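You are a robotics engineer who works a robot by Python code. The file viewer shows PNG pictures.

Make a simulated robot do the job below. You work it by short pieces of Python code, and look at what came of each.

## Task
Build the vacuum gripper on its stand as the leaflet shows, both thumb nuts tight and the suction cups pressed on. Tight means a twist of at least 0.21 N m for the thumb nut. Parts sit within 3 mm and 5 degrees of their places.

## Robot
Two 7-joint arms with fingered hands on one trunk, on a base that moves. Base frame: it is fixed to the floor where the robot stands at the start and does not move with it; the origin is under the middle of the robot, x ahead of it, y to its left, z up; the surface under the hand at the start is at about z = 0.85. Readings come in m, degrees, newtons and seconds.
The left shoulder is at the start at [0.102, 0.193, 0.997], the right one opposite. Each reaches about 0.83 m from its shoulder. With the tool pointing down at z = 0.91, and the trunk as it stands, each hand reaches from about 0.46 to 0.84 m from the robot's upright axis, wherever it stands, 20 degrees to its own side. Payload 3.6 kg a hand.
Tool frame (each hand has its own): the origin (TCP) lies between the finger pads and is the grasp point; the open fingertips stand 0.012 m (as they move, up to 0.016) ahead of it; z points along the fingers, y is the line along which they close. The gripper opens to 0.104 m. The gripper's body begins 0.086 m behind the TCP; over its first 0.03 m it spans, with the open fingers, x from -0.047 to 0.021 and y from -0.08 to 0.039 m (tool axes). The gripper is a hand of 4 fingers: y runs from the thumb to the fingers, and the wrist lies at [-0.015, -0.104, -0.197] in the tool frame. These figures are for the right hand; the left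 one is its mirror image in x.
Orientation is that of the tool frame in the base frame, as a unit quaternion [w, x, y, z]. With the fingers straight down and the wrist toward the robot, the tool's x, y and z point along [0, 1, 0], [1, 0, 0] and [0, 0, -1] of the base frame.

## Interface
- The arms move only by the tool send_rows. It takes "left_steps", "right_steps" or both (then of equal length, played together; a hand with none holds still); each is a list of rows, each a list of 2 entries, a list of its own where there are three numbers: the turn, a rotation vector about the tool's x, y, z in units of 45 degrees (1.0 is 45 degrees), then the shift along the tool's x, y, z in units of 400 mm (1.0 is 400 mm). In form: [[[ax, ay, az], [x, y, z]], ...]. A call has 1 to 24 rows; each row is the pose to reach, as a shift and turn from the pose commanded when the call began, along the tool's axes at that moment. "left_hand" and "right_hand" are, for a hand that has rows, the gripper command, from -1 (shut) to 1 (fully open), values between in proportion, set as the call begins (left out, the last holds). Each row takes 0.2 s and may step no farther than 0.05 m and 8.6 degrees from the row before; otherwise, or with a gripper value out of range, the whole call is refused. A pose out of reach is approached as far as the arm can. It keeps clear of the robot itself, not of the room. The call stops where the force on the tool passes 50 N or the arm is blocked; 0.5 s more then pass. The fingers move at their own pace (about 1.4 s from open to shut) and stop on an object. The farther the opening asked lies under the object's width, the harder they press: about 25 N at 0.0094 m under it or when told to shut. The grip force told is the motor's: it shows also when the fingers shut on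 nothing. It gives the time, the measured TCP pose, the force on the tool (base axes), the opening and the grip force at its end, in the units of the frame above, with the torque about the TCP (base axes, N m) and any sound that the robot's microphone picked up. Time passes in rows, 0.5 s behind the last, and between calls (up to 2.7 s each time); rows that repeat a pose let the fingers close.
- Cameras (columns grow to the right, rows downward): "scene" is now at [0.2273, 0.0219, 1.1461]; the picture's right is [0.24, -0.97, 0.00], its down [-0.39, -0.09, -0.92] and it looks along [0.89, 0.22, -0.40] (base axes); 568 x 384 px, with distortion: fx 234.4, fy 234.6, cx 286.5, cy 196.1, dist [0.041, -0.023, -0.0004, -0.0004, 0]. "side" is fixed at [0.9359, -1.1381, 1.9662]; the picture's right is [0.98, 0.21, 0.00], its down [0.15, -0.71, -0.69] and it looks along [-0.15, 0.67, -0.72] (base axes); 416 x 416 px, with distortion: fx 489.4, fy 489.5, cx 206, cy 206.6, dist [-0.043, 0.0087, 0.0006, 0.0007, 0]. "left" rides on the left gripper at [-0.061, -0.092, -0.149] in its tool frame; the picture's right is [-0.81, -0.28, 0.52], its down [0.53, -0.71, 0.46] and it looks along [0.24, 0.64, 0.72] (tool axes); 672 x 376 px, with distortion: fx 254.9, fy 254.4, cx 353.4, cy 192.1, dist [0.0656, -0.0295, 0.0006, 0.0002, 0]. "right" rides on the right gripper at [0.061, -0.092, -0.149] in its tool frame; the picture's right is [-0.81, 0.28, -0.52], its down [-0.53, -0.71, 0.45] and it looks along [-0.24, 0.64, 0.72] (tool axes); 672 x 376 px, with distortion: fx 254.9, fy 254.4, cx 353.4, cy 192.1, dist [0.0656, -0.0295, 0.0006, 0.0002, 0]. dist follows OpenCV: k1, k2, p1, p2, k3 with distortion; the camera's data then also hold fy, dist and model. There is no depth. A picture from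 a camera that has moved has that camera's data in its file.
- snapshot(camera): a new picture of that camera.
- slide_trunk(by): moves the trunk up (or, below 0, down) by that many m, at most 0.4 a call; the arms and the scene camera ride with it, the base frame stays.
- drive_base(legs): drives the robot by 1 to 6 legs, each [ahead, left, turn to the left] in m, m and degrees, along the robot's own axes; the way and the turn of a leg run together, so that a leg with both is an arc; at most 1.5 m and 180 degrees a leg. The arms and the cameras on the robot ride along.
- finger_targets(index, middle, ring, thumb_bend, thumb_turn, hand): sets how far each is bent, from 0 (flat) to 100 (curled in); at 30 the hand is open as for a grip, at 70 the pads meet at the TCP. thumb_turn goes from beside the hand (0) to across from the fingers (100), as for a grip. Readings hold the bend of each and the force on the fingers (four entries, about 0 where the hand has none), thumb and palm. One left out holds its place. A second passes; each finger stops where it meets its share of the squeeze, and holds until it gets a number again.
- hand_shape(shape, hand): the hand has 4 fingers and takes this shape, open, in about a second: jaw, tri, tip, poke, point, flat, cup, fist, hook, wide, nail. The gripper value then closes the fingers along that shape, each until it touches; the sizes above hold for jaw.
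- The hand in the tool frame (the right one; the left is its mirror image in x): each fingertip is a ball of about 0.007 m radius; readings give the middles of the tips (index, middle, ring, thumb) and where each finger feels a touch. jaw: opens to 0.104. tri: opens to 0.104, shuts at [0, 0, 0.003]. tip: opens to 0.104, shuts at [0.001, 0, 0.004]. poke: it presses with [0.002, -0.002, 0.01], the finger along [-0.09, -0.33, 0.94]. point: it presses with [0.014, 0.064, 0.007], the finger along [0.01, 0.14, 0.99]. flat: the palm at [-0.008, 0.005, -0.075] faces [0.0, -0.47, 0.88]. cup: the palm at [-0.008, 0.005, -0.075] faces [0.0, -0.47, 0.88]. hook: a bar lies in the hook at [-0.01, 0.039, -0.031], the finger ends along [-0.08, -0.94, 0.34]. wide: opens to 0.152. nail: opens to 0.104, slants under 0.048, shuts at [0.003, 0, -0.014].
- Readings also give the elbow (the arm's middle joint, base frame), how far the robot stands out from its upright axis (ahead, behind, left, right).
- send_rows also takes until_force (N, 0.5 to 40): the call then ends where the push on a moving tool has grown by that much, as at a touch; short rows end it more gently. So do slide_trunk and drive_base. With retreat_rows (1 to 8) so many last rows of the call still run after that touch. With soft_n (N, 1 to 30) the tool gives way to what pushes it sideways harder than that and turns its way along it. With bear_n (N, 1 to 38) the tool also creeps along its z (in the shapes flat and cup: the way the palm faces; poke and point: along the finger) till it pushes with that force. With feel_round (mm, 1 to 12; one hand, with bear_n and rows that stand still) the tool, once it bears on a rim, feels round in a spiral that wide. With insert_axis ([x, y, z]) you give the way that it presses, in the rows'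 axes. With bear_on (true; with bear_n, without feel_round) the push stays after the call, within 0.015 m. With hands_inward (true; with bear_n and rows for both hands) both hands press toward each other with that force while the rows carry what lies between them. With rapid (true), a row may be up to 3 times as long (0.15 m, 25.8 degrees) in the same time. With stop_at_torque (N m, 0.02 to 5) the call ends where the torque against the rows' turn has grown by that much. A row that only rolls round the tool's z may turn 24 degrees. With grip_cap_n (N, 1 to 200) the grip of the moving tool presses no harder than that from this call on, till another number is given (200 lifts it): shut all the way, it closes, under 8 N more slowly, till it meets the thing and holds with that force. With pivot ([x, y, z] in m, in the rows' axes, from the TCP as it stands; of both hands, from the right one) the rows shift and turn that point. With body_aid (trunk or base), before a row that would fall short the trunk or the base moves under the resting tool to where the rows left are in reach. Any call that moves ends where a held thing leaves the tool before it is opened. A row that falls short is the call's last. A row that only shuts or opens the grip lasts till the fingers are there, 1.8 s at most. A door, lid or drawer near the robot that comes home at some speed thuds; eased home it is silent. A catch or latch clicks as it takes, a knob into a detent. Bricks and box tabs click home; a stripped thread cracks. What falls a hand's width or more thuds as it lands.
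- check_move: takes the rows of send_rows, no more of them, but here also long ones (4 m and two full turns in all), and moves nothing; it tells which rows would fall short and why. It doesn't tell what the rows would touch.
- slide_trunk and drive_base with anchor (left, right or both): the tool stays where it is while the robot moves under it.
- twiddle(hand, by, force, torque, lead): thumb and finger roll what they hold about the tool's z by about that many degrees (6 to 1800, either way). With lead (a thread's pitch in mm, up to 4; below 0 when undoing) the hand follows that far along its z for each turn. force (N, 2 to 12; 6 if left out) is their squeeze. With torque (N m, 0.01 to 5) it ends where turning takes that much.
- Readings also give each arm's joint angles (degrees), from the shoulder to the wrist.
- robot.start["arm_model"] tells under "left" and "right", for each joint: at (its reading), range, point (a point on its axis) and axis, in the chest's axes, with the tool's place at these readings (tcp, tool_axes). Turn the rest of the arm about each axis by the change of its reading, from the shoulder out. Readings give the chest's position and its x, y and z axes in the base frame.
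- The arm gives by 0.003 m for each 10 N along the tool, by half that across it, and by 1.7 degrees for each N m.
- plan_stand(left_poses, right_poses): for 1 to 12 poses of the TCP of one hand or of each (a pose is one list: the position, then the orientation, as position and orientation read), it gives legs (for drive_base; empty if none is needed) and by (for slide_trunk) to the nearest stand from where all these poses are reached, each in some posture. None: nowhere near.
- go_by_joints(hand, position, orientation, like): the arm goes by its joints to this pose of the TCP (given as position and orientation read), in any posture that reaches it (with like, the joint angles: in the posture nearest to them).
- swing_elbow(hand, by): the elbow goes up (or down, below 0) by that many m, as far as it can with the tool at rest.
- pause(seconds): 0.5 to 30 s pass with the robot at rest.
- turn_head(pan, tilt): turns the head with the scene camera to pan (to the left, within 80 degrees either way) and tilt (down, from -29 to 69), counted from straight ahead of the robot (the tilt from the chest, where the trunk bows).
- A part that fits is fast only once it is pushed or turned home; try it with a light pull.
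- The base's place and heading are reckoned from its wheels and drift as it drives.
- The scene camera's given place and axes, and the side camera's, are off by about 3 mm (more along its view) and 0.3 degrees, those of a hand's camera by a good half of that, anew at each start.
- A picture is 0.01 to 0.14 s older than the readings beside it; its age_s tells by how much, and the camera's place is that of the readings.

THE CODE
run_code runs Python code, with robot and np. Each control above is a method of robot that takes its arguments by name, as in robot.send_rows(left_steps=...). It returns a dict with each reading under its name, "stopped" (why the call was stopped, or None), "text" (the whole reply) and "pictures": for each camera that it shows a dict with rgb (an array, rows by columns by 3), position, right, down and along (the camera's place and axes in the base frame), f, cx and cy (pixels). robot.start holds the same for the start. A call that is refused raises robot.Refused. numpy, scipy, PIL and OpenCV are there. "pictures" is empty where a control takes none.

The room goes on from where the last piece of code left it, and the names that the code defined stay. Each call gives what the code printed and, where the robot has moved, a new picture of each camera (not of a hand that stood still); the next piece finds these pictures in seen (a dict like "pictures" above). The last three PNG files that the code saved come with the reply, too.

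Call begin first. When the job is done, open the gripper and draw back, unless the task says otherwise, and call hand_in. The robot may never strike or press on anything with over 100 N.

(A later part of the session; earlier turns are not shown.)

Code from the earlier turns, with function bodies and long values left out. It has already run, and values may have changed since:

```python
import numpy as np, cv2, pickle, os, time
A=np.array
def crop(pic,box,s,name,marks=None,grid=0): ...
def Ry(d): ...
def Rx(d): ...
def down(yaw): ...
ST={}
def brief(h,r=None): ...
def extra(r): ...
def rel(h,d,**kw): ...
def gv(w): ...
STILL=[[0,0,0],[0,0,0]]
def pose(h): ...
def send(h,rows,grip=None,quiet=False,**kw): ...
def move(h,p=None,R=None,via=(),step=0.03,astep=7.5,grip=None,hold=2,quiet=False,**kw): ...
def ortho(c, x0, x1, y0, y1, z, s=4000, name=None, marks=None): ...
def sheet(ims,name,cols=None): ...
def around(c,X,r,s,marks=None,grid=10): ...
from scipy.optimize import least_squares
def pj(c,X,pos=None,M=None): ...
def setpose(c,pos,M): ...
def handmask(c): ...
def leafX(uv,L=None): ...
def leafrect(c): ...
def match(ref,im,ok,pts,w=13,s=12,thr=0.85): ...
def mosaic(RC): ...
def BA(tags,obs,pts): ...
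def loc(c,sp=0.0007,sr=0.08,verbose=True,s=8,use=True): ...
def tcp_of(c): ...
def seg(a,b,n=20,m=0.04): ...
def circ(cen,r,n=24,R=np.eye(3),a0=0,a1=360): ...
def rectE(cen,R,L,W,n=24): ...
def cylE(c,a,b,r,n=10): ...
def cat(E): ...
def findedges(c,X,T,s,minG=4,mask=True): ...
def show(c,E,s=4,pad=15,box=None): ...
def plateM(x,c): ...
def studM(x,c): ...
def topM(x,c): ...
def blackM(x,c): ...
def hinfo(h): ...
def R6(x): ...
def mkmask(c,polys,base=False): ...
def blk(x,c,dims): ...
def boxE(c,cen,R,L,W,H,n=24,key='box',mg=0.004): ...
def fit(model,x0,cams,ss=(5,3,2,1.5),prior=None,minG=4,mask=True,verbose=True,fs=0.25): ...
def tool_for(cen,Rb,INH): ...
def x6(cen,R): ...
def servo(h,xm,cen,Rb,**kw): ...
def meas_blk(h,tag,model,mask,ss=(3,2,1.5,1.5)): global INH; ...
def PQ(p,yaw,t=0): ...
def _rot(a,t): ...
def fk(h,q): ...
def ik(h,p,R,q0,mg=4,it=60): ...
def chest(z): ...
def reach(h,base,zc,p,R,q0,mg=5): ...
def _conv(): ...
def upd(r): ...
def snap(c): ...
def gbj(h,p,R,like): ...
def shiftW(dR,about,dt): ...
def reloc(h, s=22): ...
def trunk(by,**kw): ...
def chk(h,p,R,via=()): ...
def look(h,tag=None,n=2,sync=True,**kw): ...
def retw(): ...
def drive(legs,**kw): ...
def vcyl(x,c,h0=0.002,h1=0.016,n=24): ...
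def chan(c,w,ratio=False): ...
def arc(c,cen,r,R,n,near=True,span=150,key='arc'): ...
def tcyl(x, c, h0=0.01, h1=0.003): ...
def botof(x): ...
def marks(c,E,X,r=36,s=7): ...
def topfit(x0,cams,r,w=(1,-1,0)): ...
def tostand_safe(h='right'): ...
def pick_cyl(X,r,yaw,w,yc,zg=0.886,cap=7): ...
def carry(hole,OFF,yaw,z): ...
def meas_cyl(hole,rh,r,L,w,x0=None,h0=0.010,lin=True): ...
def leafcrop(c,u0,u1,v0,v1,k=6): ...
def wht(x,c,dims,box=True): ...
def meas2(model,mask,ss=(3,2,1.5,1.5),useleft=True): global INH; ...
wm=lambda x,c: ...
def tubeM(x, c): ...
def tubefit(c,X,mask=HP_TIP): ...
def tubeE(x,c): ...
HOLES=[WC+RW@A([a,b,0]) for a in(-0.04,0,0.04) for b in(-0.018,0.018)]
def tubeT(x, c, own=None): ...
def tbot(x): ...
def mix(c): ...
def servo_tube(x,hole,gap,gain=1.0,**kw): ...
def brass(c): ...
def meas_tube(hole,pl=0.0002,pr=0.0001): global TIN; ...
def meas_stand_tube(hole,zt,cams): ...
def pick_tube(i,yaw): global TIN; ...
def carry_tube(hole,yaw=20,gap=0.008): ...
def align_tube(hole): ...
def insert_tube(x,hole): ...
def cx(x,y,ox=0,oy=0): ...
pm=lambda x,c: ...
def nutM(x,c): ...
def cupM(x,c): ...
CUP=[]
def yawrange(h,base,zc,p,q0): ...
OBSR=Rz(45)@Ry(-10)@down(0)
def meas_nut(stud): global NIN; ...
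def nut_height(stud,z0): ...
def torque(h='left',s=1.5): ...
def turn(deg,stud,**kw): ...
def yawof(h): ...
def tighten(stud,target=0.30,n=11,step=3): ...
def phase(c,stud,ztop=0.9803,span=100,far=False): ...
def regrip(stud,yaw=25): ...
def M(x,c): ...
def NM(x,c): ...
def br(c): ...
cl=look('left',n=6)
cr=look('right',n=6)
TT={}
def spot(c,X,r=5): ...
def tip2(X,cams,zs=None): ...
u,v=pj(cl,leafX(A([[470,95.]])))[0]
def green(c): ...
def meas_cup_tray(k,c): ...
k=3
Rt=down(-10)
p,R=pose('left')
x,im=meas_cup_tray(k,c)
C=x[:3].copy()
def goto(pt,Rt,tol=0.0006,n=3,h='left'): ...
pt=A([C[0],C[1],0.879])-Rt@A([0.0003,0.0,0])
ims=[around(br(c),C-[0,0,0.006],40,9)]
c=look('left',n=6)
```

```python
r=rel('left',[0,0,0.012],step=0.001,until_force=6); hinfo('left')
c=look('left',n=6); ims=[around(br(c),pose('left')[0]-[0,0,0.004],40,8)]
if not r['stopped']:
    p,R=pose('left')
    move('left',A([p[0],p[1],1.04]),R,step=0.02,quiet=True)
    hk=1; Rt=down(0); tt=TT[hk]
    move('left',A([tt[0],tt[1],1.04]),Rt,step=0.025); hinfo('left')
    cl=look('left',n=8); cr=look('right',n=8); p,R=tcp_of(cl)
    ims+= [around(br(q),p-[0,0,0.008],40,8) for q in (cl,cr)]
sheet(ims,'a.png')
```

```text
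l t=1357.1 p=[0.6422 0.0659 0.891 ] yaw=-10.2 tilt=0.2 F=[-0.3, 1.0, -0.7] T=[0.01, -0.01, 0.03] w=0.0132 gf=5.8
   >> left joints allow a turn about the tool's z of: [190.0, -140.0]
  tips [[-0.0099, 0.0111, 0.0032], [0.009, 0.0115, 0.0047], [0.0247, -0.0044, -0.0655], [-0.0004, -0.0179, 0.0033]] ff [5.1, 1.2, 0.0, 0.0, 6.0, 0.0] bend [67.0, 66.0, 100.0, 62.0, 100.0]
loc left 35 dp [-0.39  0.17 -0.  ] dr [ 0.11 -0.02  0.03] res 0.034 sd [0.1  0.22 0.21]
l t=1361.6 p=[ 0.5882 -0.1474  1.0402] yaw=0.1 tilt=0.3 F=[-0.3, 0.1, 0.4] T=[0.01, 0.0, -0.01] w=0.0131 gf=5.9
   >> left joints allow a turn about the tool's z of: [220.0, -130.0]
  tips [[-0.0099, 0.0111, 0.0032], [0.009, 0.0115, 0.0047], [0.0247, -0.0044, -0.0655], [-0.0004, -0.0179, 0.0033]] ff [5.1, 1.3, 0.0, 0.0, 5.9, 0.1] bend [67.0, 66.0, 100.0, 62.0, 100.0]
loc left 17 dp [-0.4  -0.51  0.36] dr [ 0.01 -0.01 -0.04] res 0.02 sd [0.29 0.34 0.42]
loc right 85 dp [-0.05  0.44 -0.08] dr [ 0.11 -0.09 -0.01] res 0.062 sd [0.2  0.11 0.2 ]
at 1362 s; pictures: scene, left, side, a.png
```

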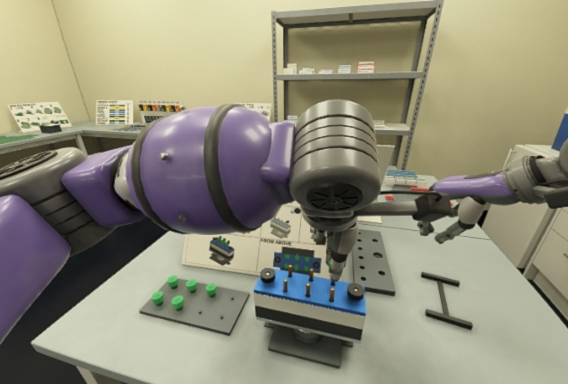

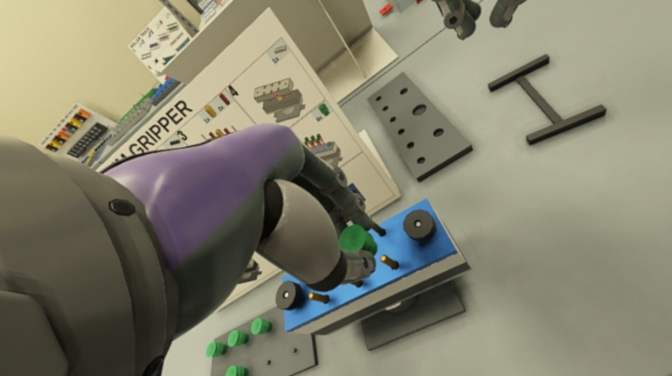

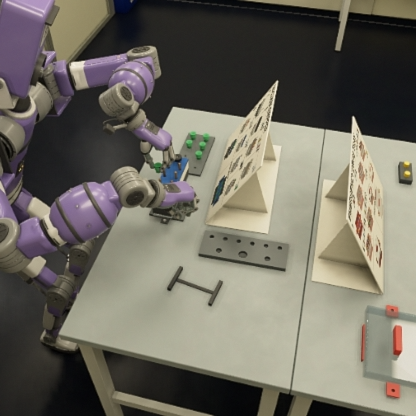

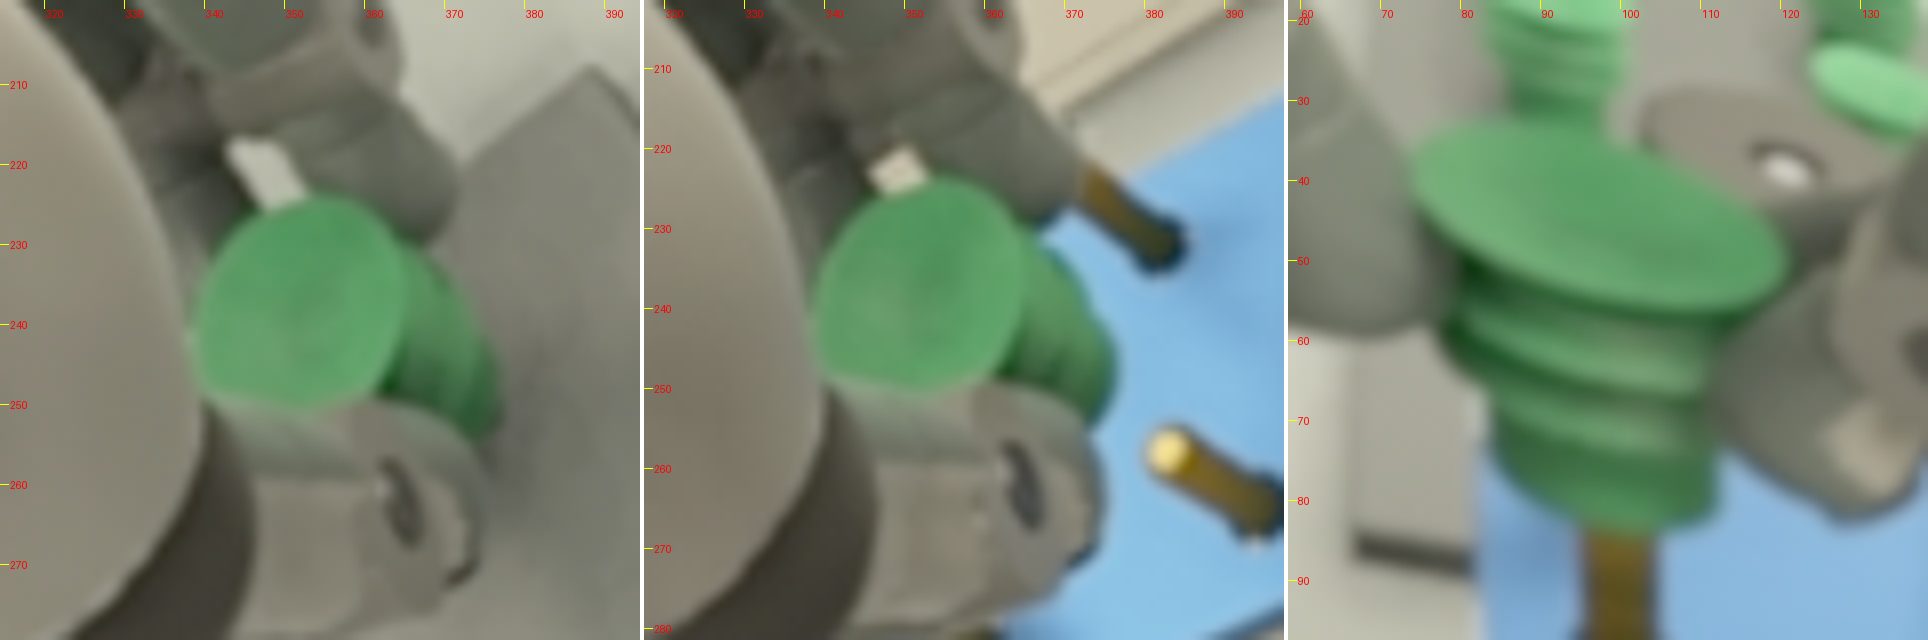

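```python
def cupE(x,c,rs,L,rr=0.0109):
    Rn=Rx(x[3])@Ry(x[4]); o=A(x[:3]); z=Rn[:,2]; b=o-L*z
    return [circ(o,rr,36,Rn),arc(c,b,rs,Rn,14,True,150)]+cylE(c,b+0.006*z,b+0.001*z,rs,4)
THM=[[[300,248],[345,247],[360,248],[374,251],[380,280],[300,280]],[[300,200],[337,200],[339,250],[300,250]]]
mkmask(cl,THM); mkmask(cr,[])
def M(x,c): return cupE(x,c,x[5],x[6],x[7])
x=fit(M,[*(p+R@A([0,-0.0015,-0.0037])),0,0,0.007,0.025,0.0109],[green(cl),green(cr)],ss=(4,3,2,1.5,1.5),prior=[.002,.002,.002,5,5,.002,.004,.0005],minG=1.5)
sheet([marks(br(c),M(x,c),x[:3]-[0,0,0.01],36,11) for c in (cl,cr)],'a.png'); print(R.T@(x[:3]-p))
```

```text
fit [0.58646, -0.14804, 1.04371, -0.47485, -0.58715, 0.00725, 0.02531, 0.01093] n 92 med 0.193 inl 0.82 sd [5e-05, 0.00018, 0.00013, 0.42869, 0.19035, 7e-05, 0.00025, 7e-05]
[-0.0005 -0.0007 -0.0028]
at 1362 s; pictures: a.png
```

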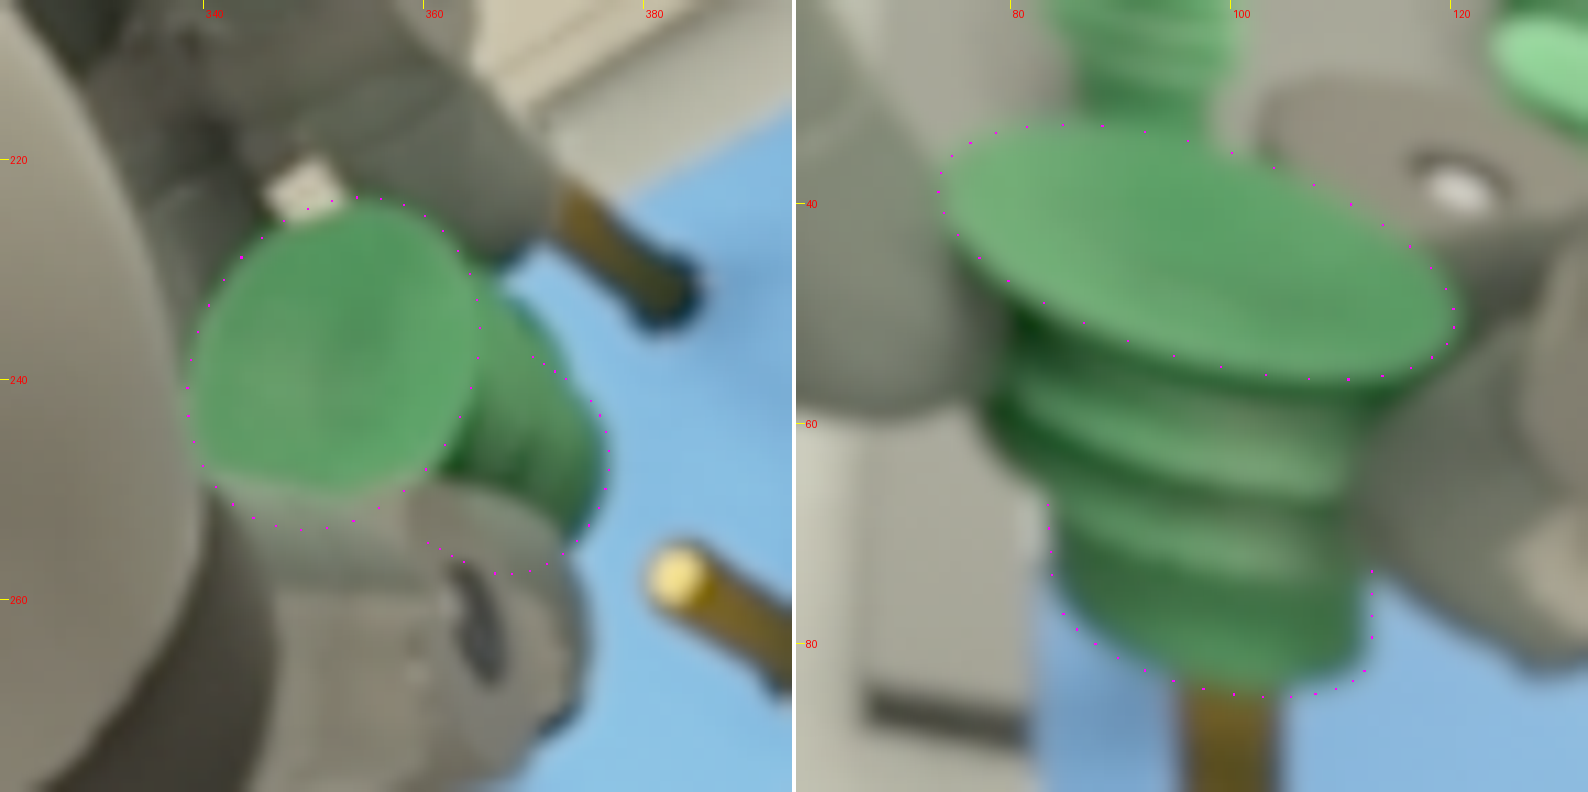

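```python
CL=0.0253; CRS=0.0072
CIN=[R.T@(x[:3]-p),R.T@(Rx(x[3])@Ry(x[4]))[:,2]]
def tilt_of(z): return [-np.degrees(np.arctan2(z[1],z[2])),np.degrees(np.arcsin(z[0]))]
def meas_cup(tt,n=6,tl=3):
    global CIN,cl,cr
    cl=look('left',n=n,verbose=False); cr=look('right',n=n,verbose=False); p,R=tcp_of(cl); mkmask(cl,THM); mkmask(cr,[])
    def M(x,c): return cupE(x,c,CRS,CL)
    x=fit(M,[*(p+R@CIN[0]),*tilt_of(R@CIN[1])],[green(cl),green(cr)],ss=(3,2,1.5,1.5),prior=[.001,.001,.001,tl,tl],minG=1.5)
    z=(Rx(x[3])@Ry(x[4]))[:,2]; CIN=[R.T@(x[:3]-p),R.T@z]; b=x[:3]-CL*z
    print('  CIN',(1000*CIN[0]).round(2),'tip-bottom mm',(1000*(tt-b)).round(2))
    return x,b,[marks(br(c),M(x,c)+[circ(tt,0.002,10)],x[:3]-[0,0,0.014],36,6) for c in (cl,cr)]
def align_cup(tt,gap=0.003,tol=0.00045):
    for i in range(4):
        x,b,ims=meas_cup(tt); e=tt+[0,0,gap]-b
        if np.linalg.norm(e[:2])<tol and abs(e[2])<0.0015: break
        if i==3: break
        g=0.9 if np.linalg.norm(e)>0.002 else 0.6
        if abs(e[2])<0.001: e[2]=0
        rel('left',g*e,step=0.006,quiet=True)
    return x,b,ims
x,b,ims=align_cup(tt); sheet(ims,'a.png'); brief('left')
```

```text
fit [0.58646, -0.14809, 1.0437, -0.24662, -0.45848] n 89 med 0.18 inl 0.79 sd [5e-05, 0.00012, 0.0001, 0.22663, 0.19583]
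  CIN [-0.52 -0.63 -2.72] tip-bottom mm [  1.34   0.82 -29.45]
fit [0.58786, -0.14704, 1.02021, -0.83258, 0.00865] n 88 med 0.298 inl 0.72 sd [6e-05, 0.00013, 0.00013, 0.34049, 0.23496]
  CIN [-0.25 -1.02 -3.46] tip-bottom mm [ 0.15  0.03 -5.97]
fit [0.58788, -0.14663, 1.0168, -0.70839, -0.14761] n 89 med 0.206 inl 0.87 sd [6e-05, 0.00013, 0.00011, 0.25228, 0.22873]
  CIN [-0.08 -0.51 -2.55] tip-bottom mm [ 0.06 -0.44 -2.55]
l t=1363.6 p=[ 0.5884 -0.1465  1.0142] yaw=0.0 tilt=0.3 F=[-0.7, -0.9, 0.4] T=[-0.03, -0.04, 0.02] w=0.0125 gf=6.0
at 1364 s; pictures: scene, left, side, a.png
```

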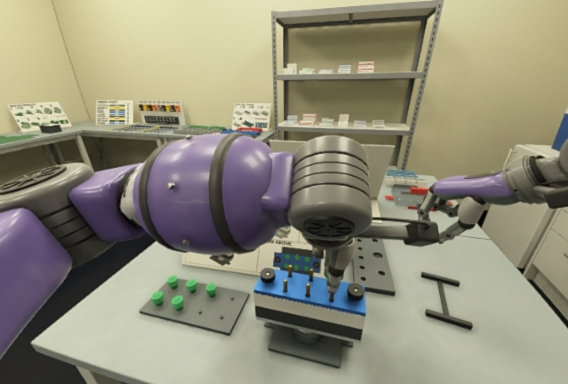

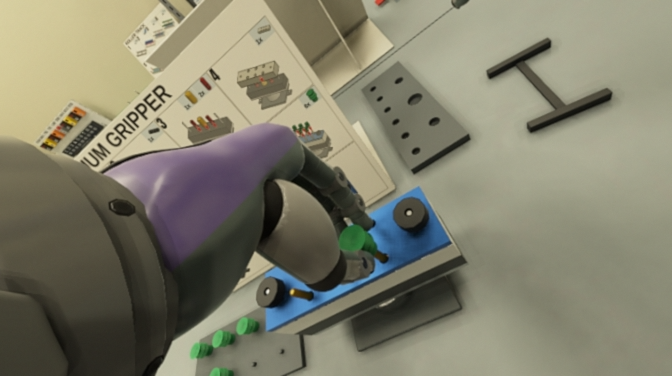

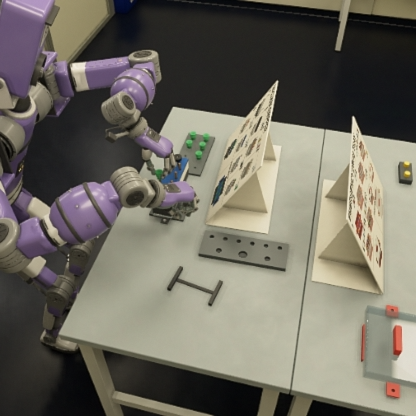

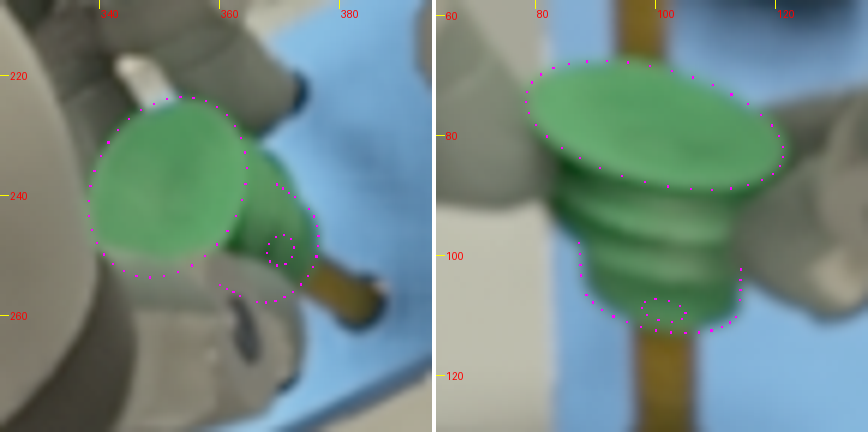

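```python
r=rel('left',[0,0,-0.014],step=0.0006,until_force=3.0)
x,b,ims=meas_cup(tt); sheet(ims,'a.png'); hinfo('left'); print(torque(s=0.5))
```

```text
l t=1368.8 p=[ 0.5891 -0.1472  1.0038] yaw=0.0 tilt=0.3 F=[0.7, -0.3, 1.9] T=[-0.03, 0.01, 0.02] w=0.013 gf=5.9 STOP:stopped in row 23 (left hand): the force on the tool changed by as much as was asked; the commanded pose now lies on the row's line, as far along as the tool got
   >> left joints allow a turn about the tool's z of: [230.0, -130.0] | heard: snap | stopped in row 23 (left hand): the force on the tool changed by as much as was asked; the commanded pose now lies on the row's line, as far along as the tool got
fit [0.5876, -0.14694, 1.00677, 0.64418, 0.01778] n 82 med 0.198 inl 0.87 sd [6e-05, 0.00012, 0.00012, 0.36443, 0.2179]
  CIN [-0.21 -0.81 -3.01] tip-bottom mm [ 0.41 -0.72  7.48]
  tips [[-0.0096, 0.0103, 0.0041], [0.009, 0.0115, 0.0047], [0.0247, -0.0044, -0.0655], [-0.0004, -0.0179, 0.0033]] ff [4.9, 1.8, 0.1, 0.0, 6.3, 0.1] bend [67.0, 67.0, 100.0, 63.0, 100.0]
[-0.0067  0.0067  0.01    0.15   -0.3     2.2167]
at 1372 s; pictures: scene, left, side, a.png
```

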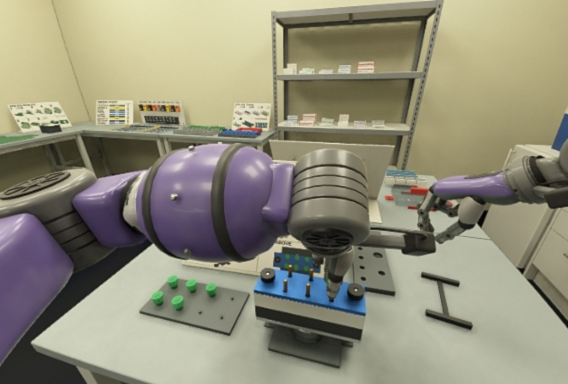

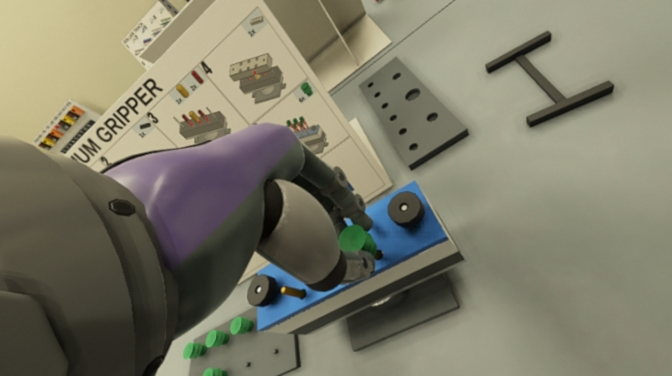

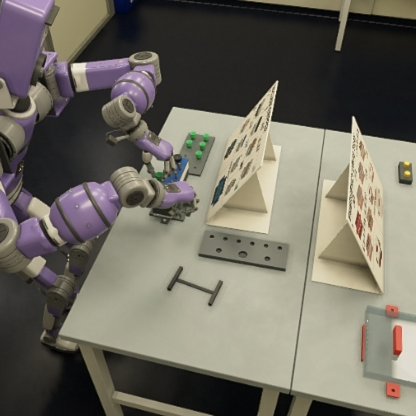

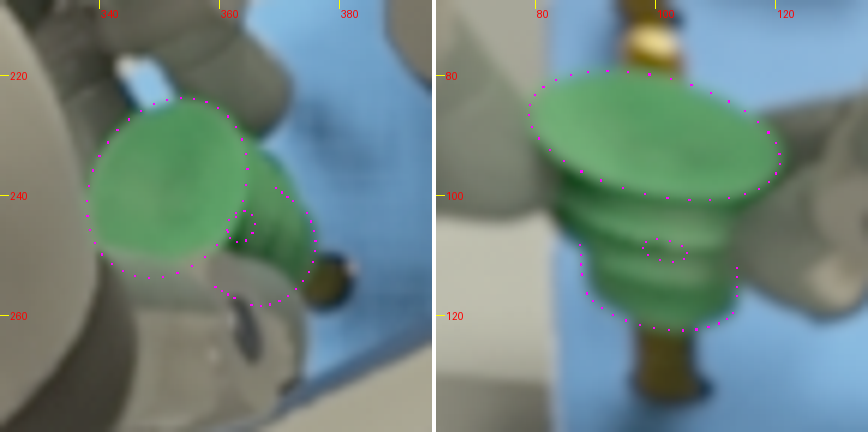

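```python
print([k for k in ST if 'hear' in k.lower()])
send('left',[STILL]*3,grip=-1,grip_cap_n=10,quiet=True)
r=rel('left',[0,0,-0.003],step=0.0003,until_force=5.0)
x,b,ims=meas_cup(tt); print(torque(s=0.5)); hinfo('left')
for i in range(8):
    r=rel('left',[0,0,0.0008],step=0.0004,quiet=True); 
    if 'heard' in r['text']: extra(r)
    T=torque(s=0.5); x,b,ims2=meas_cup(tt,n=4); print(i,'F',T[3:].round(1),'z',pose('left')[0][2].round(4))
    if T[5]<-1.5: break
sheet(ims+ims2,'a.png')
```

```text
['heard']
l t=1375.8 p=[ 0.5885 -0.1467  1.0009] yaw=-0.1 tilt=0.5 F=[0.1, -0.2, 6.4] T=[0.0, 0.0, 0.03] w=0.013 gf=10.4
   >> left joints allow a turn about the tool's z of: [230.0, -130.0]
fit [0.58768, -0.14721, 1.0067, 1.28608, 0.29733] n 81 med 0.182 inl 0.83 sd [6e-05, 0.00011, 0.00011, 0.327, 0.23201]
  CIN [-0.24 -0.62 -3.93] tip-bottom mm [ 0.45 -0.73  7.55]
[-0.0133  0.0333  0.      0.25    0.25    5.8833]
  tips [[-0.0086, 0.0108, 0.0038], [0.0085, 0.0118, 0.0037], [0.0247, -0.0044, -0.0655], [0.0, -0.0163, 0.0035]] ff [8.4, 3.7, 0.0, 0.1, 10.1, 0.0] bend [67.0, 67.0, 100.0, 63.0, 100.0]
fit [0.58801, -0.14666, 1.00655, 1.27717, 0.44039] n 77 med 0.165 inl 0.9 sd [5e-05, 0.0001, 0.00011, 0.29354, 0.21428]
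  CIN [ 0.39  0.1  -3.26] tip-bottom mm [ 0.18 -1.28  7.69]
0 F [ 0.1 -0.2  5.7] z 1.0033
fit [0.58771, -0.14723, 1.00656, 1.60105, 0.04711] n 84 med 0.181 inl 0.86 sd [6e-05, 0.00012, 0.00011, 0.31109, 0.22341]
  CIN [-0.12 -0.05 -3.1 ] tip-bottom mm [ 0.31 -0.85  7.68]
1 F [ 0.1 -0.1  4.7] z 1.0035
fit [0.58841, -0.1474, 1.00672, 1.66441, 0.86262] n 87 med 0.215 inl 0.86 sd [6e-05, 0.00014, 0.00013, 0.3004, 0.23796]
  CIN [-0.47 -0.13 -3.15] tip-bottom mm [-0.03 -0.71  7.52]
2 F [-0.3  0.1  3.1] z 1.0036
fit [0.58842, -0.14602, 1.00683, 0.43067, 0.92556] n 79 med 0.19 inl 0.86 sd [7e-05, 0.00011, 0.00011, 0.30595, 0.23709]
  CIN [ 0.44  0.09 -2.85] tip-bottom mm [-0.01 -1.55  7.42]
3 F [0.5 0.1 1. ] z 1.004
fit [0.58827, -0.14597, 1.00678, 0.23523, 0.79051] n 80 med 0.207 inl 0.84 sd [6e-05, 0.00012, 0.00012, 0.37898, 0.21987]
  CIN [ 0.47 -0.08 -2.7 ] tip-bottom mm [ 0.08 -1.51  7.47]
4 F [ 0.1 -0.2  0.5] z 1.0041
fit [0.58812, -0.14584, 1.00712, -0.49763, 0.88893] n 83 med 0.199 inl 0.82 sd [7e-05, 0.00014, 0.00013, 0.32625, 0.2144]
  CIN [ 0.65 -0.28 -2.55] tip-bottom mm [ 0.27 -1.32  7.13]
5 F [ 0.3 -0.  -1.3] z 1.0046
fit [0.5881, -0.14619, 1.0072, 0.09567, 0.9469] n 83 med 0.15 inl 0.9 sd [6e-05, 0.00011, 0.00011, 0.31304, 0.2098]
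  CIN [ 0.43 -0.43 -2.19] tip-bottom mm [ 0.32 -1.23  7.05]
6 F [-0.4 -0.1 -2.2] z 1.005
at 1410 s; pictures: scene, side, a.png
```

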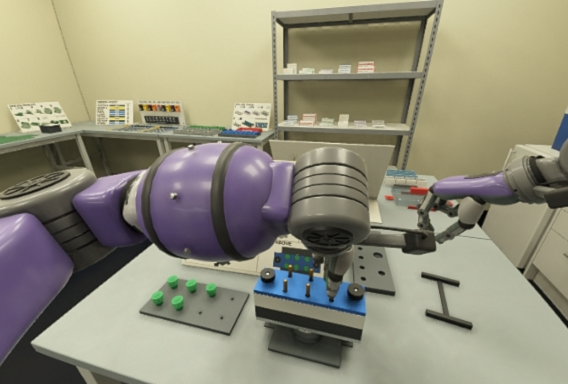

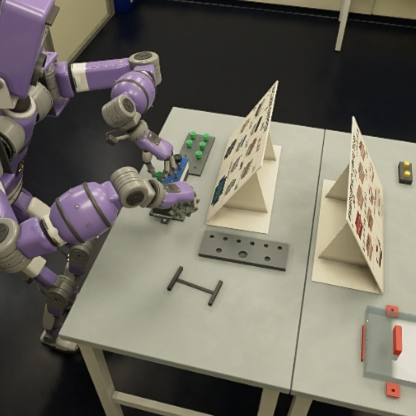

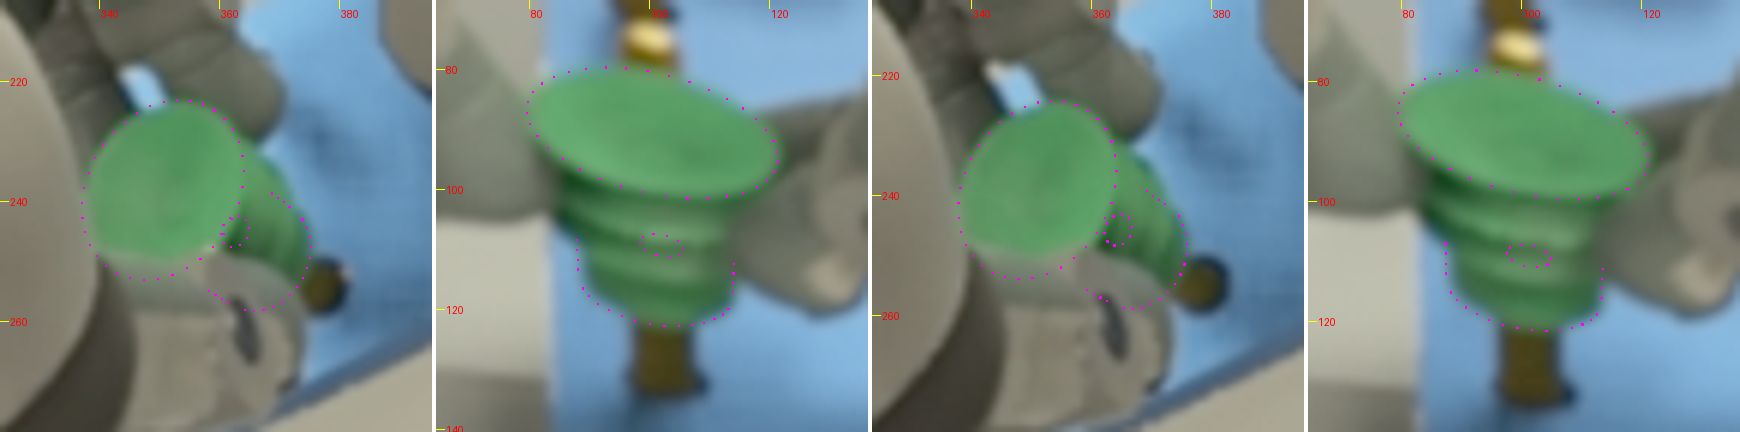

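```python
def release_cup(w=0.028):
    send('left',[STILL]*6,grip=gv(w),grip_cap_n=200,quiet=True)
    p,R=pose('left'); move('left',A([p[0],p[1],1.022]),R,step=0.004,quiet=True); move('left',A([p[0],p[1],1.048]),R,step=0.012,quiet=True)
def pick_cup(k,yaw):
    global CIN
    Rt=down(yaw); p,R=pose('left'); h=A([CUP[k][0]-0.003,CUP[k][1]+0.012,0.915])
    move('left',h,Rt,via=[(A([h[0],h[1],p[2]]),Rt)],grip=gv(0.030),quiet=True)
    c=look('left',n=6,verbose=False); x,im=meas_cup_tray(k,c); C=x[:3].copy(); ims=[im.resize((432,432))]
    if np.linalg.norm(C[:2]-CUP[k][:2])>0.002 or fit.q[2]<0.6: print('cup fit doubtful'); return False,ims
    pt=A([C[0],C[1],0.879])-Rt@A([-0.0002,-0.0007,0])
    move('left',pt+[0,0,0.021],Rt,step=0.012,quiet=True); goto(pt+[0,0,0.021],Rt,tol=0.0008)
    r=move('left',pt,Rt,step=0.003,until_force=2.8,quiet=True)
    if r['stopped'] and pose('left')[0][2]>0.881:
        hinfo('left'); return False,ims+[around(br(look('left',n=4)),C,36,6)]
    goto(pt,Rt,tol=0.0009)
    send('left',[STILL]*12,grip=-1,grip_cap_n=6,quiet=True); brief('left'); hinfo('left')
    r=rel('left',[0,0,0.012],step=0.001,until_force=6,quiet=True)
    c=look('left',n=4,verbose=False); ims.append(around(br(c),pose('left')[0]-[0,0,0.004],36,6))
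    if r['stopped']: return False,ims
    p,R=pose('left'); move('left',A([p[0],p[1],1.048]),R,step=0.02,quiet=True); hinfo('left')
    CIN=[A([-0.0003,-0.0007,-0.003]),A([0,0,-1.])]
    return 0.009<ST['left_grip_width']<0.018,ims
def bring_cup(hk,yaw):
    tt=TT[hk]; Rt=down(yaw); p,R=pose('left'); h=tt+[0,0,CL+0.012]-Rt@CIN[0]
    move('left',A([h[0],h[1],1.048]),Rt,step=0.025,quiet=True)
    look('left',n=4,verbose=False)
    move('left',h,Rt,step=0.008,quiet=True)
    meas_cup(tt,tl=5)
    return align_cup(tt)
rel('left',[0,0,-0.001],step=0.0005,quiet=True)
release_cup()
cr=look('right',n=4,verbose=False); ims0=[around(br(cr),TT[1]+[0,0,0.005],36,6)]
ok,ims=pick_cup(2,-10); print(ok)
if ok:
    hk=3; tt=TT[hk]; x,b,ims2=bring_cup(hk,0); ims+=ims2
sheet(ims0+ims,'a.png',3)
```

```text
fit [0.64379, 0.11511, 0.8827, 0.01093] n 31 med 0.092 inl 0.94 sd [9e-05, 7e-05, 8e-05, 5e-05]
  goto err mm [ 0.35  0.02 -0.2 ]
  goto err mm [ 0.34 -0.34 -0.13]
l t=1425.4 p=[0.6442 0.1155 0.8791] yaw=-10.3 tilt=0.3 F=[0.3, 0.3, -0.5] T=[0.01, 0.0, -0.02] w=0.013 gf=5.5
  tips [[-0.0091, 0.0123, 0.0037], [0.0096, 0.0129, 0.004], [0.0252, -0.0032, -0.0652], [0.0006, -0.0163, 0.0029]] ff [3.8, 1.4, 0.1, 0.1, 5.9, 0.0] bend [65.0, 66.0, 100.0, 64.0, 100.0]
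  tips [[-0.0083, 0.0121, 0.0042], [0.0092, 0.0124, 0.0039], [0.0252, -0.0032, -0.0652], [0.0007, -0.0176, 0.0028]] ff [4.6, 1.9, 0.0, 0.1, 5.9, 0.1] bend [66.0, 66.0, 100.0, 64.0, 100.0]
True
fit [0.59061, -0.10758, 1.02625, 0.72099, -0.19465] n 83 med 0.169 inl 0.84 sd [6e-05, 0.00011, 9e-05, 0.24215, 0.26102]
  CIN [ 0.11  0.16 -2.71] tip-bottom mm [ -0.94  -0.05 -12.09]
fit [0.59064, -0.10765, 1.02631, 0.59886, 0.04904] n 88 med 0.218 inl 0.84 sd [6e-05, 0.00011, 9e-05, 0.2563, 0.32186]
  CIN [ 0.11  0.17 -2.71] tip-bottom mm [ -0.87   0.07 -12.15]
fit [0.58982, -0.10728, 1.01866, 0.96076, -0.2171] n 87 med 0.187 inl 0.77 sd [6e-05, 0.00013, 0.00011, 0.27308, 0.21196]
  CIN [ 0.14  0.2  -2.9 ] tip-bottom mm [-0.16 -0.46 -4.5 ]
fit [0.59023, -0.10697, 1.01706, 0.64955, -0.05741] n 79 med 0.177 inl 0.89 sd [6e-05, 0.00012, 0.00011, 0.27288, 0.22602]
  CIN [ 0.12  0.2  -2.8 ] tip-bottom mm [-0.51 -0.63 -2.9 ]
fit [0.58942, -0.10816, 1.01698, 0.90894, -0.34748] n 78 med 0.223 inl 0.87 sd [6e-05, 0.00014, 0.00012, 0.31671, 0.1971]
  CIN [ 0.08  0.22 -2.99] tip-bottom mm [ 0.18  0.45 -2.82]
at 1437 s; pictures: scene, left, side, a.png
```

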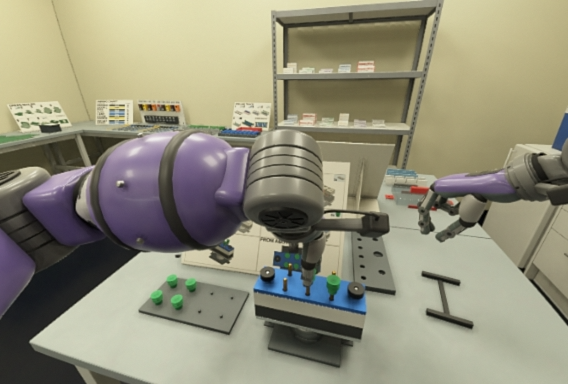

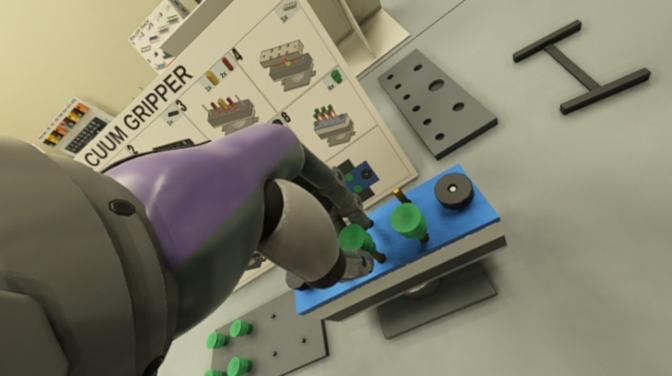

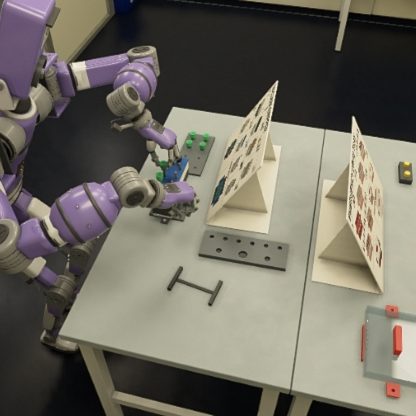

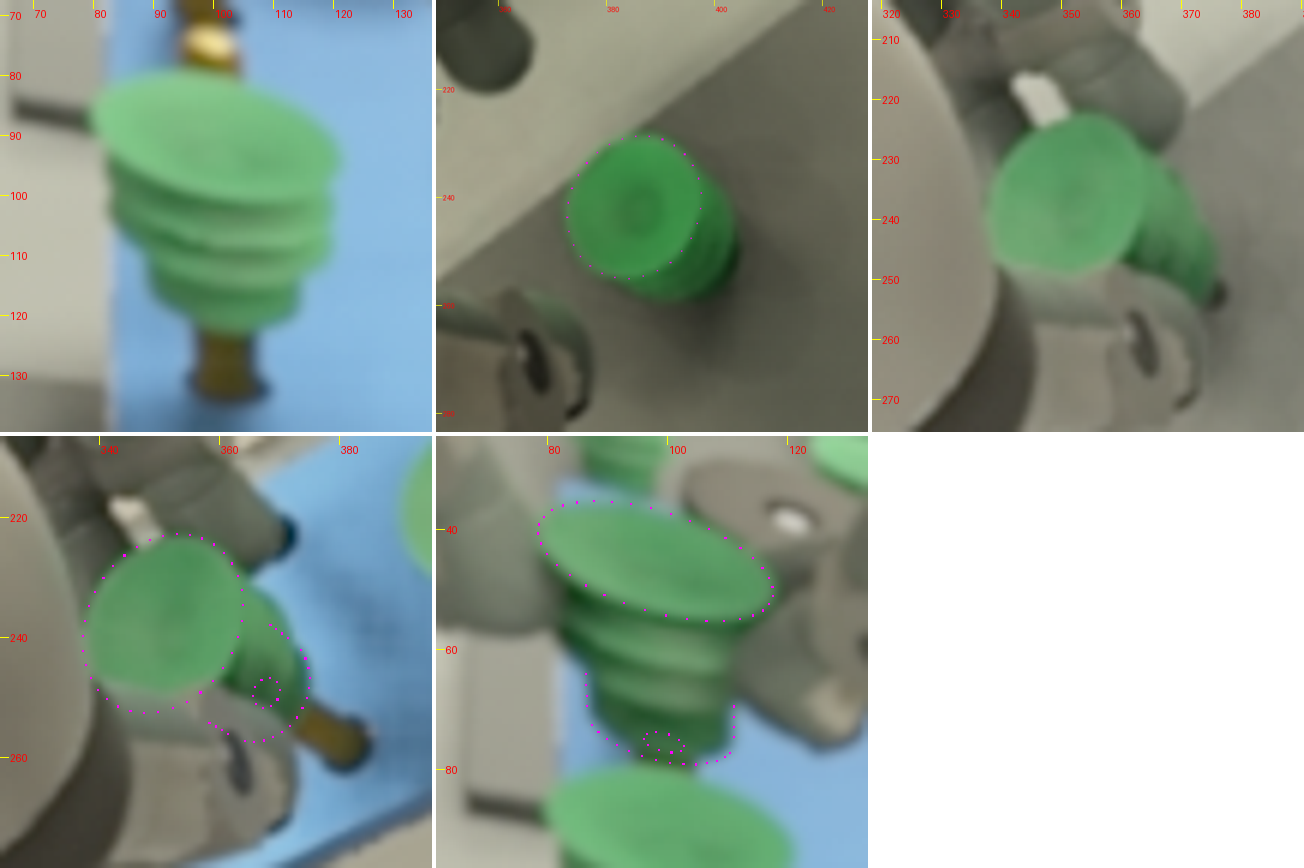

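```python
def press_cup(tt):
    heard=[]
    def hr(r):
        if r and 'heard' in r: heard.append(r['heard'])
    _send=globals()['send']
    def spy(*a,**k):
        r=_send(*a,**k); hr(r); return r
    globals()['send']=spy
    try:
        r=rel('left',[0,0,-0.014],step=0.0006,until_force=3.0,quiet=True)
        x,b,ims=meas_cup(tt); print('heard',heard)
        if tt[2]-b[2]<0.003: return False,ims
        send('left',[STILL]*3,grip=-1,grip_cap_n=10,quiet=True)
        r=rel('left',[0,0,-0.003],step=0.0003,until_force=5.5,quiet=True)
        T=torque(s=0.5); x,b,ims=meas_cup(tt); z0=x[2]; print('pressed F',T[3:].round(1),'top',z0.round(4),'heard',heard)
        if not heard or z0>1.0078: return False,ims
        rel('left',[0,0,0.0025],step=0.0005,quiet=True)
        for i in range(8):
            T=torque(s=0.5)
            if T[5]<-1.3: break
            rel('left',[0,0,0.0008],step=0.0004,quiet=True)
        x,b,ims2=meas_cup(tt); print('pulled F',T[3:].round(1),'top',x[2].round(4),'heard',heard)
        ok=T[5]<-1.3 and x[2]-z0<0.0015
        if ok: rel('left',[0,0,-0.0015],step=0.0005,quiet=True); print('rest F',torque(s=0.5)[3:].round(1))
        return ok,ims+ims2
    finally: globals()['send']=_send
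ok,ims=press_cup(tt); print(ok)
if ok: release_cup()
sheet(ims,'a.png')
```

```text
l t=1441.7 p=[ 0.5902 -0.1082  1.0041] yaw=0.2 tilt=0.4 F=[0.3, 0.2, 2.0] T=[0.01, 0.03, -0.01] w=0.0114 gf=6.1 STOP:stopped in row 23 (left hand): the force on the tool changed by as much as was asked; the commanded pose now lies on the row's line, as far along as the tool got
   >> left joints allow a turn about the tool's z of: [230.0, -130.0] | heard: snap | stopped in row 23 (left hand): the force on the tool changed by as much as was asked; the commanded pose now lies on the row's line, as far along as the tool got
fit [0.58939, -0.10864, 1.00706, 0.93113, -0.06536] n 69 med 0.195 inl 0.87 sd [6e-05, 0.00021, 0.00016, 0.36743, 0.26712]
  CIN [-0.23  0.01 -3.41] tip-bottom mm [0.33 0.91 7.1 ]
heard ['snap']
fit [0.58932, -0.10874, 1.00679, 1.05968, -0.13215] n 71 med 0.169 inl 0.85 sd [6e-05, 0.00014, 0.00012, 0.3543, 0.26364]
  CIN [-0.45  0.   -4.26] tip-bottom mm [0.37 0.96 7.37]
pressed F [0.  0.3 5.9] top 1.0068 heard ['snap']
fit [0.59003, -0.10855, 1.00762, 0.85928, 0.55138] n 67 med 0.206 inl 0.87 sd [6e-05, 0.00012, 0.00011, 0.40679, 0.30554]
  CIN [-0.54  0.65 -3.13] tip-bottom mm [-0.04  0.86  6.54]
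pulled F [-0.1  0.2 -1.8] top 1.0076 heard ['snap']
rest F [-0.2  0.2  0.4]
True
at 1477 s; pictures: scene, left, side, a.png
```

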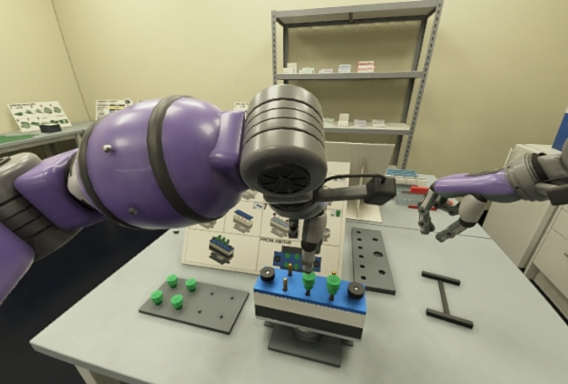

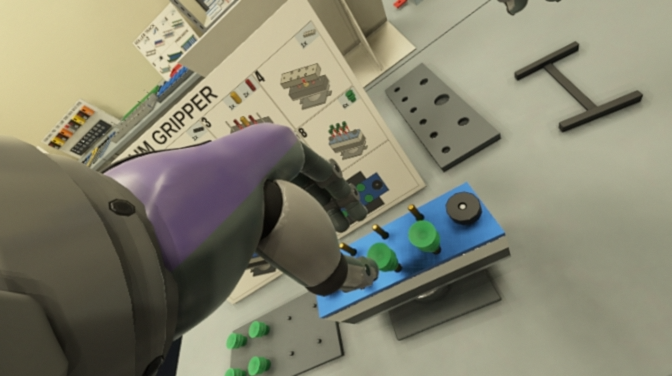

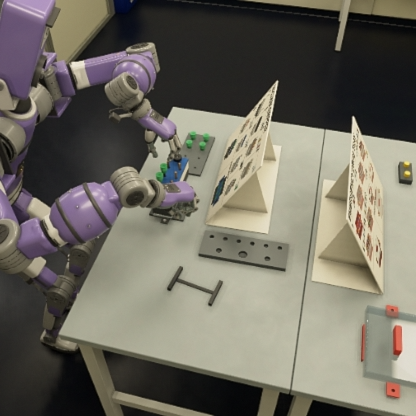

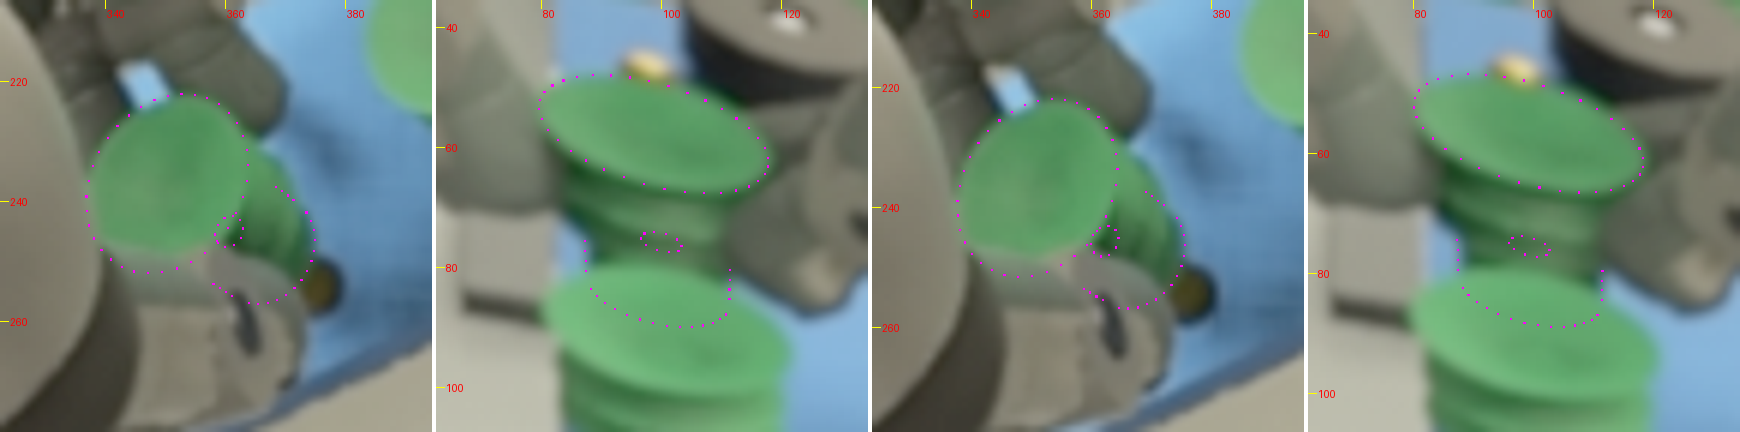

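```python
def pick_cup(k,yaw):
    global CIN
    Rt=down(yaw); p,R=pose('left'); h=A([CUP[k][0],CUP[k][1],0.915])+Rt@A([0.0115,-0.005,0])
    move('left',h,Rt,via=[(A([h[0],h[1],p[2]]),Rt)],grip=gv(0.030),quiet=True)
    c=look('left',n=6,verbose=False); x,im=meas_cup_tray(k,c); C=x[:3].copy(); ims=[im.resize((432,432))]
    if np.linalg.norm(C[:2]-CUP[k][:2])>0.0022 or fit.q[2]<0.6: print('cup fit doubtful'); return False,ims
    pt=A([C[0],C[1],0.879])-Rt@A([-0.0002,-0.0007,0])
    move('left',pt+[0,0,0.021],Rt,step=0.012,quiet=True); goto(pt+[0,0,0.021],Rt,tol=0.0008)
    r=move('left',pt,Rt,step=0.003,until_force=2.8,quiet=True)
    if r['stopped'] and pose('left')[0][2]>0.881:
        hinfo('left'); return False,ims+[around(br(look('left',n=4)),C,36,6)]
    goto(pt,Rt,tol=0.0009)
    send('left',[STILL]*12,grip=-1,grip_cap_n=6,quiet=True); brief('left'); hinfo('left')
    r=rel('left',[0,0,0.012],step=0.001,until_force=6,quiet=True)
    c=look('left',n=4,verbose=False); ims.append(around(br(c),pose('left')[0]-[0,0,0.004],36,6))
    if r['stopped']: return False,ims
    p,R=pose('left'); move('left',A([p[0],p[1],1.048]),R,step=0.02,quiet=True); hinfo('left')
    CIN=[A([-0.0002,-0.0003,-0.003]),A([0,0,-1.])]
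    return 0.009<ST['left_grip_width']<0.018,ims
move('right',A([0.70,-0.295,1.06]),OBSR,quiet=True)
ok,ims=pick_cup(1,-40); print(ok)
if ok:
    hk=5; tt=TT[hk]; x,b,ims2=bring_cup(hk,0); ims+=ims2
sheet(ims,'a.png')
```

```text
fit [0.64576, 0.16542, 0.8827, 0.01091] n 30 med 0.083 inl 0.97 sd [0.0001, 7e-05, 8e-05, 5e-05]
  goto err mm [-0.2   0.28 -0.46]
  goto err mm [ 0.33 -0.11  0.07]
l t=1488.8 p=[0.6461 0.1652 0.8789] yaw=-39.8 tilt=0.4 F=[-0.2, 0.0, -0.7] T=[-0.03, 0.02, 0.03] w=0.013 gf=5.8
  tips [[-0.0093, 0.012, 0.0032], [0.0091, 0.0123, 0.0037], [0.0255, -0.0041, -0.0651], [0.0011, -0.0161, 0.0023]] ff [3.2, 2.8, 0.1, 0.1, 5.6, 0.1] bend [66.0, 65.0, 100.0, 64.0, 100.0]
  tips [[-0.0093, 0.012, 0.0032], [0.0089, 0.0142, 0.0039], [0.0247, -0.0033, -0.0659], [0.0002, -0.0158, 0.0028]] ff [3.2, 2.9, 0.0, 0.0, 5.7, 0.0] bend [66.0, 65.0, 100.0, 63.0, 100.0]
True
fit [0.5923, -0.06696, 1.0261, 0.03671, 3.2572] n 85 med 0.208 inl 0.88 sd [9e-05, 9e-05, 8e-05, 0.26215, 0.28696]
  CIN [ 1.14  1.19 -4.07] tip-bottom mm [  0.21  -0.88 -12.15]
fit [0.59212, -0.06702, 1.02619, -0.03189, 2.92808] n 83 med 0.136 inl 0.84 sd [8e-05, 9e-05, 8e-05, 0.24343, 0.26736]
  CIN [ 1.08  1.01 -4.27] tip-bottom mm [  0.24  -0.79 -12.23]
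fit [0.5924, -0.06654, 1.01754, -0.88575, 0.71063] n 79 med 0.145 inl 0.85 sd [6e-05, 0.0001, 9e-05, 0.27815, 0.22334]
  CIN [ 1.34  0.53 -3.64] tip-bottom mm [-1.02 -0.89 -3.55]
fit [0.59245, -0.06652, 1.01742, -0.84167, 0.72917] n 79 med 0.157 inl 0.85 sd [6e-05, 0.0001, 0.0001, 0.28366, 0.2381]
  CIN [ 1.34  0.65 -3.52] tip-bottom mm [-1.06 -0.93 -3.43]
fit [0.59171, -0.0676, 1.01731, -0.6861, 0.6392] n 77 med 0.149 inl 0.84 sd [6e-05, 9e-05, 9e-05, 0.27916, 0.27117]
  CIN [ 1.39  0.72 -3.36] tip-bottom mm [-0.36  0.08 -3.32]
at 1500 s; pictures: scene, right, left, side, a.png
```

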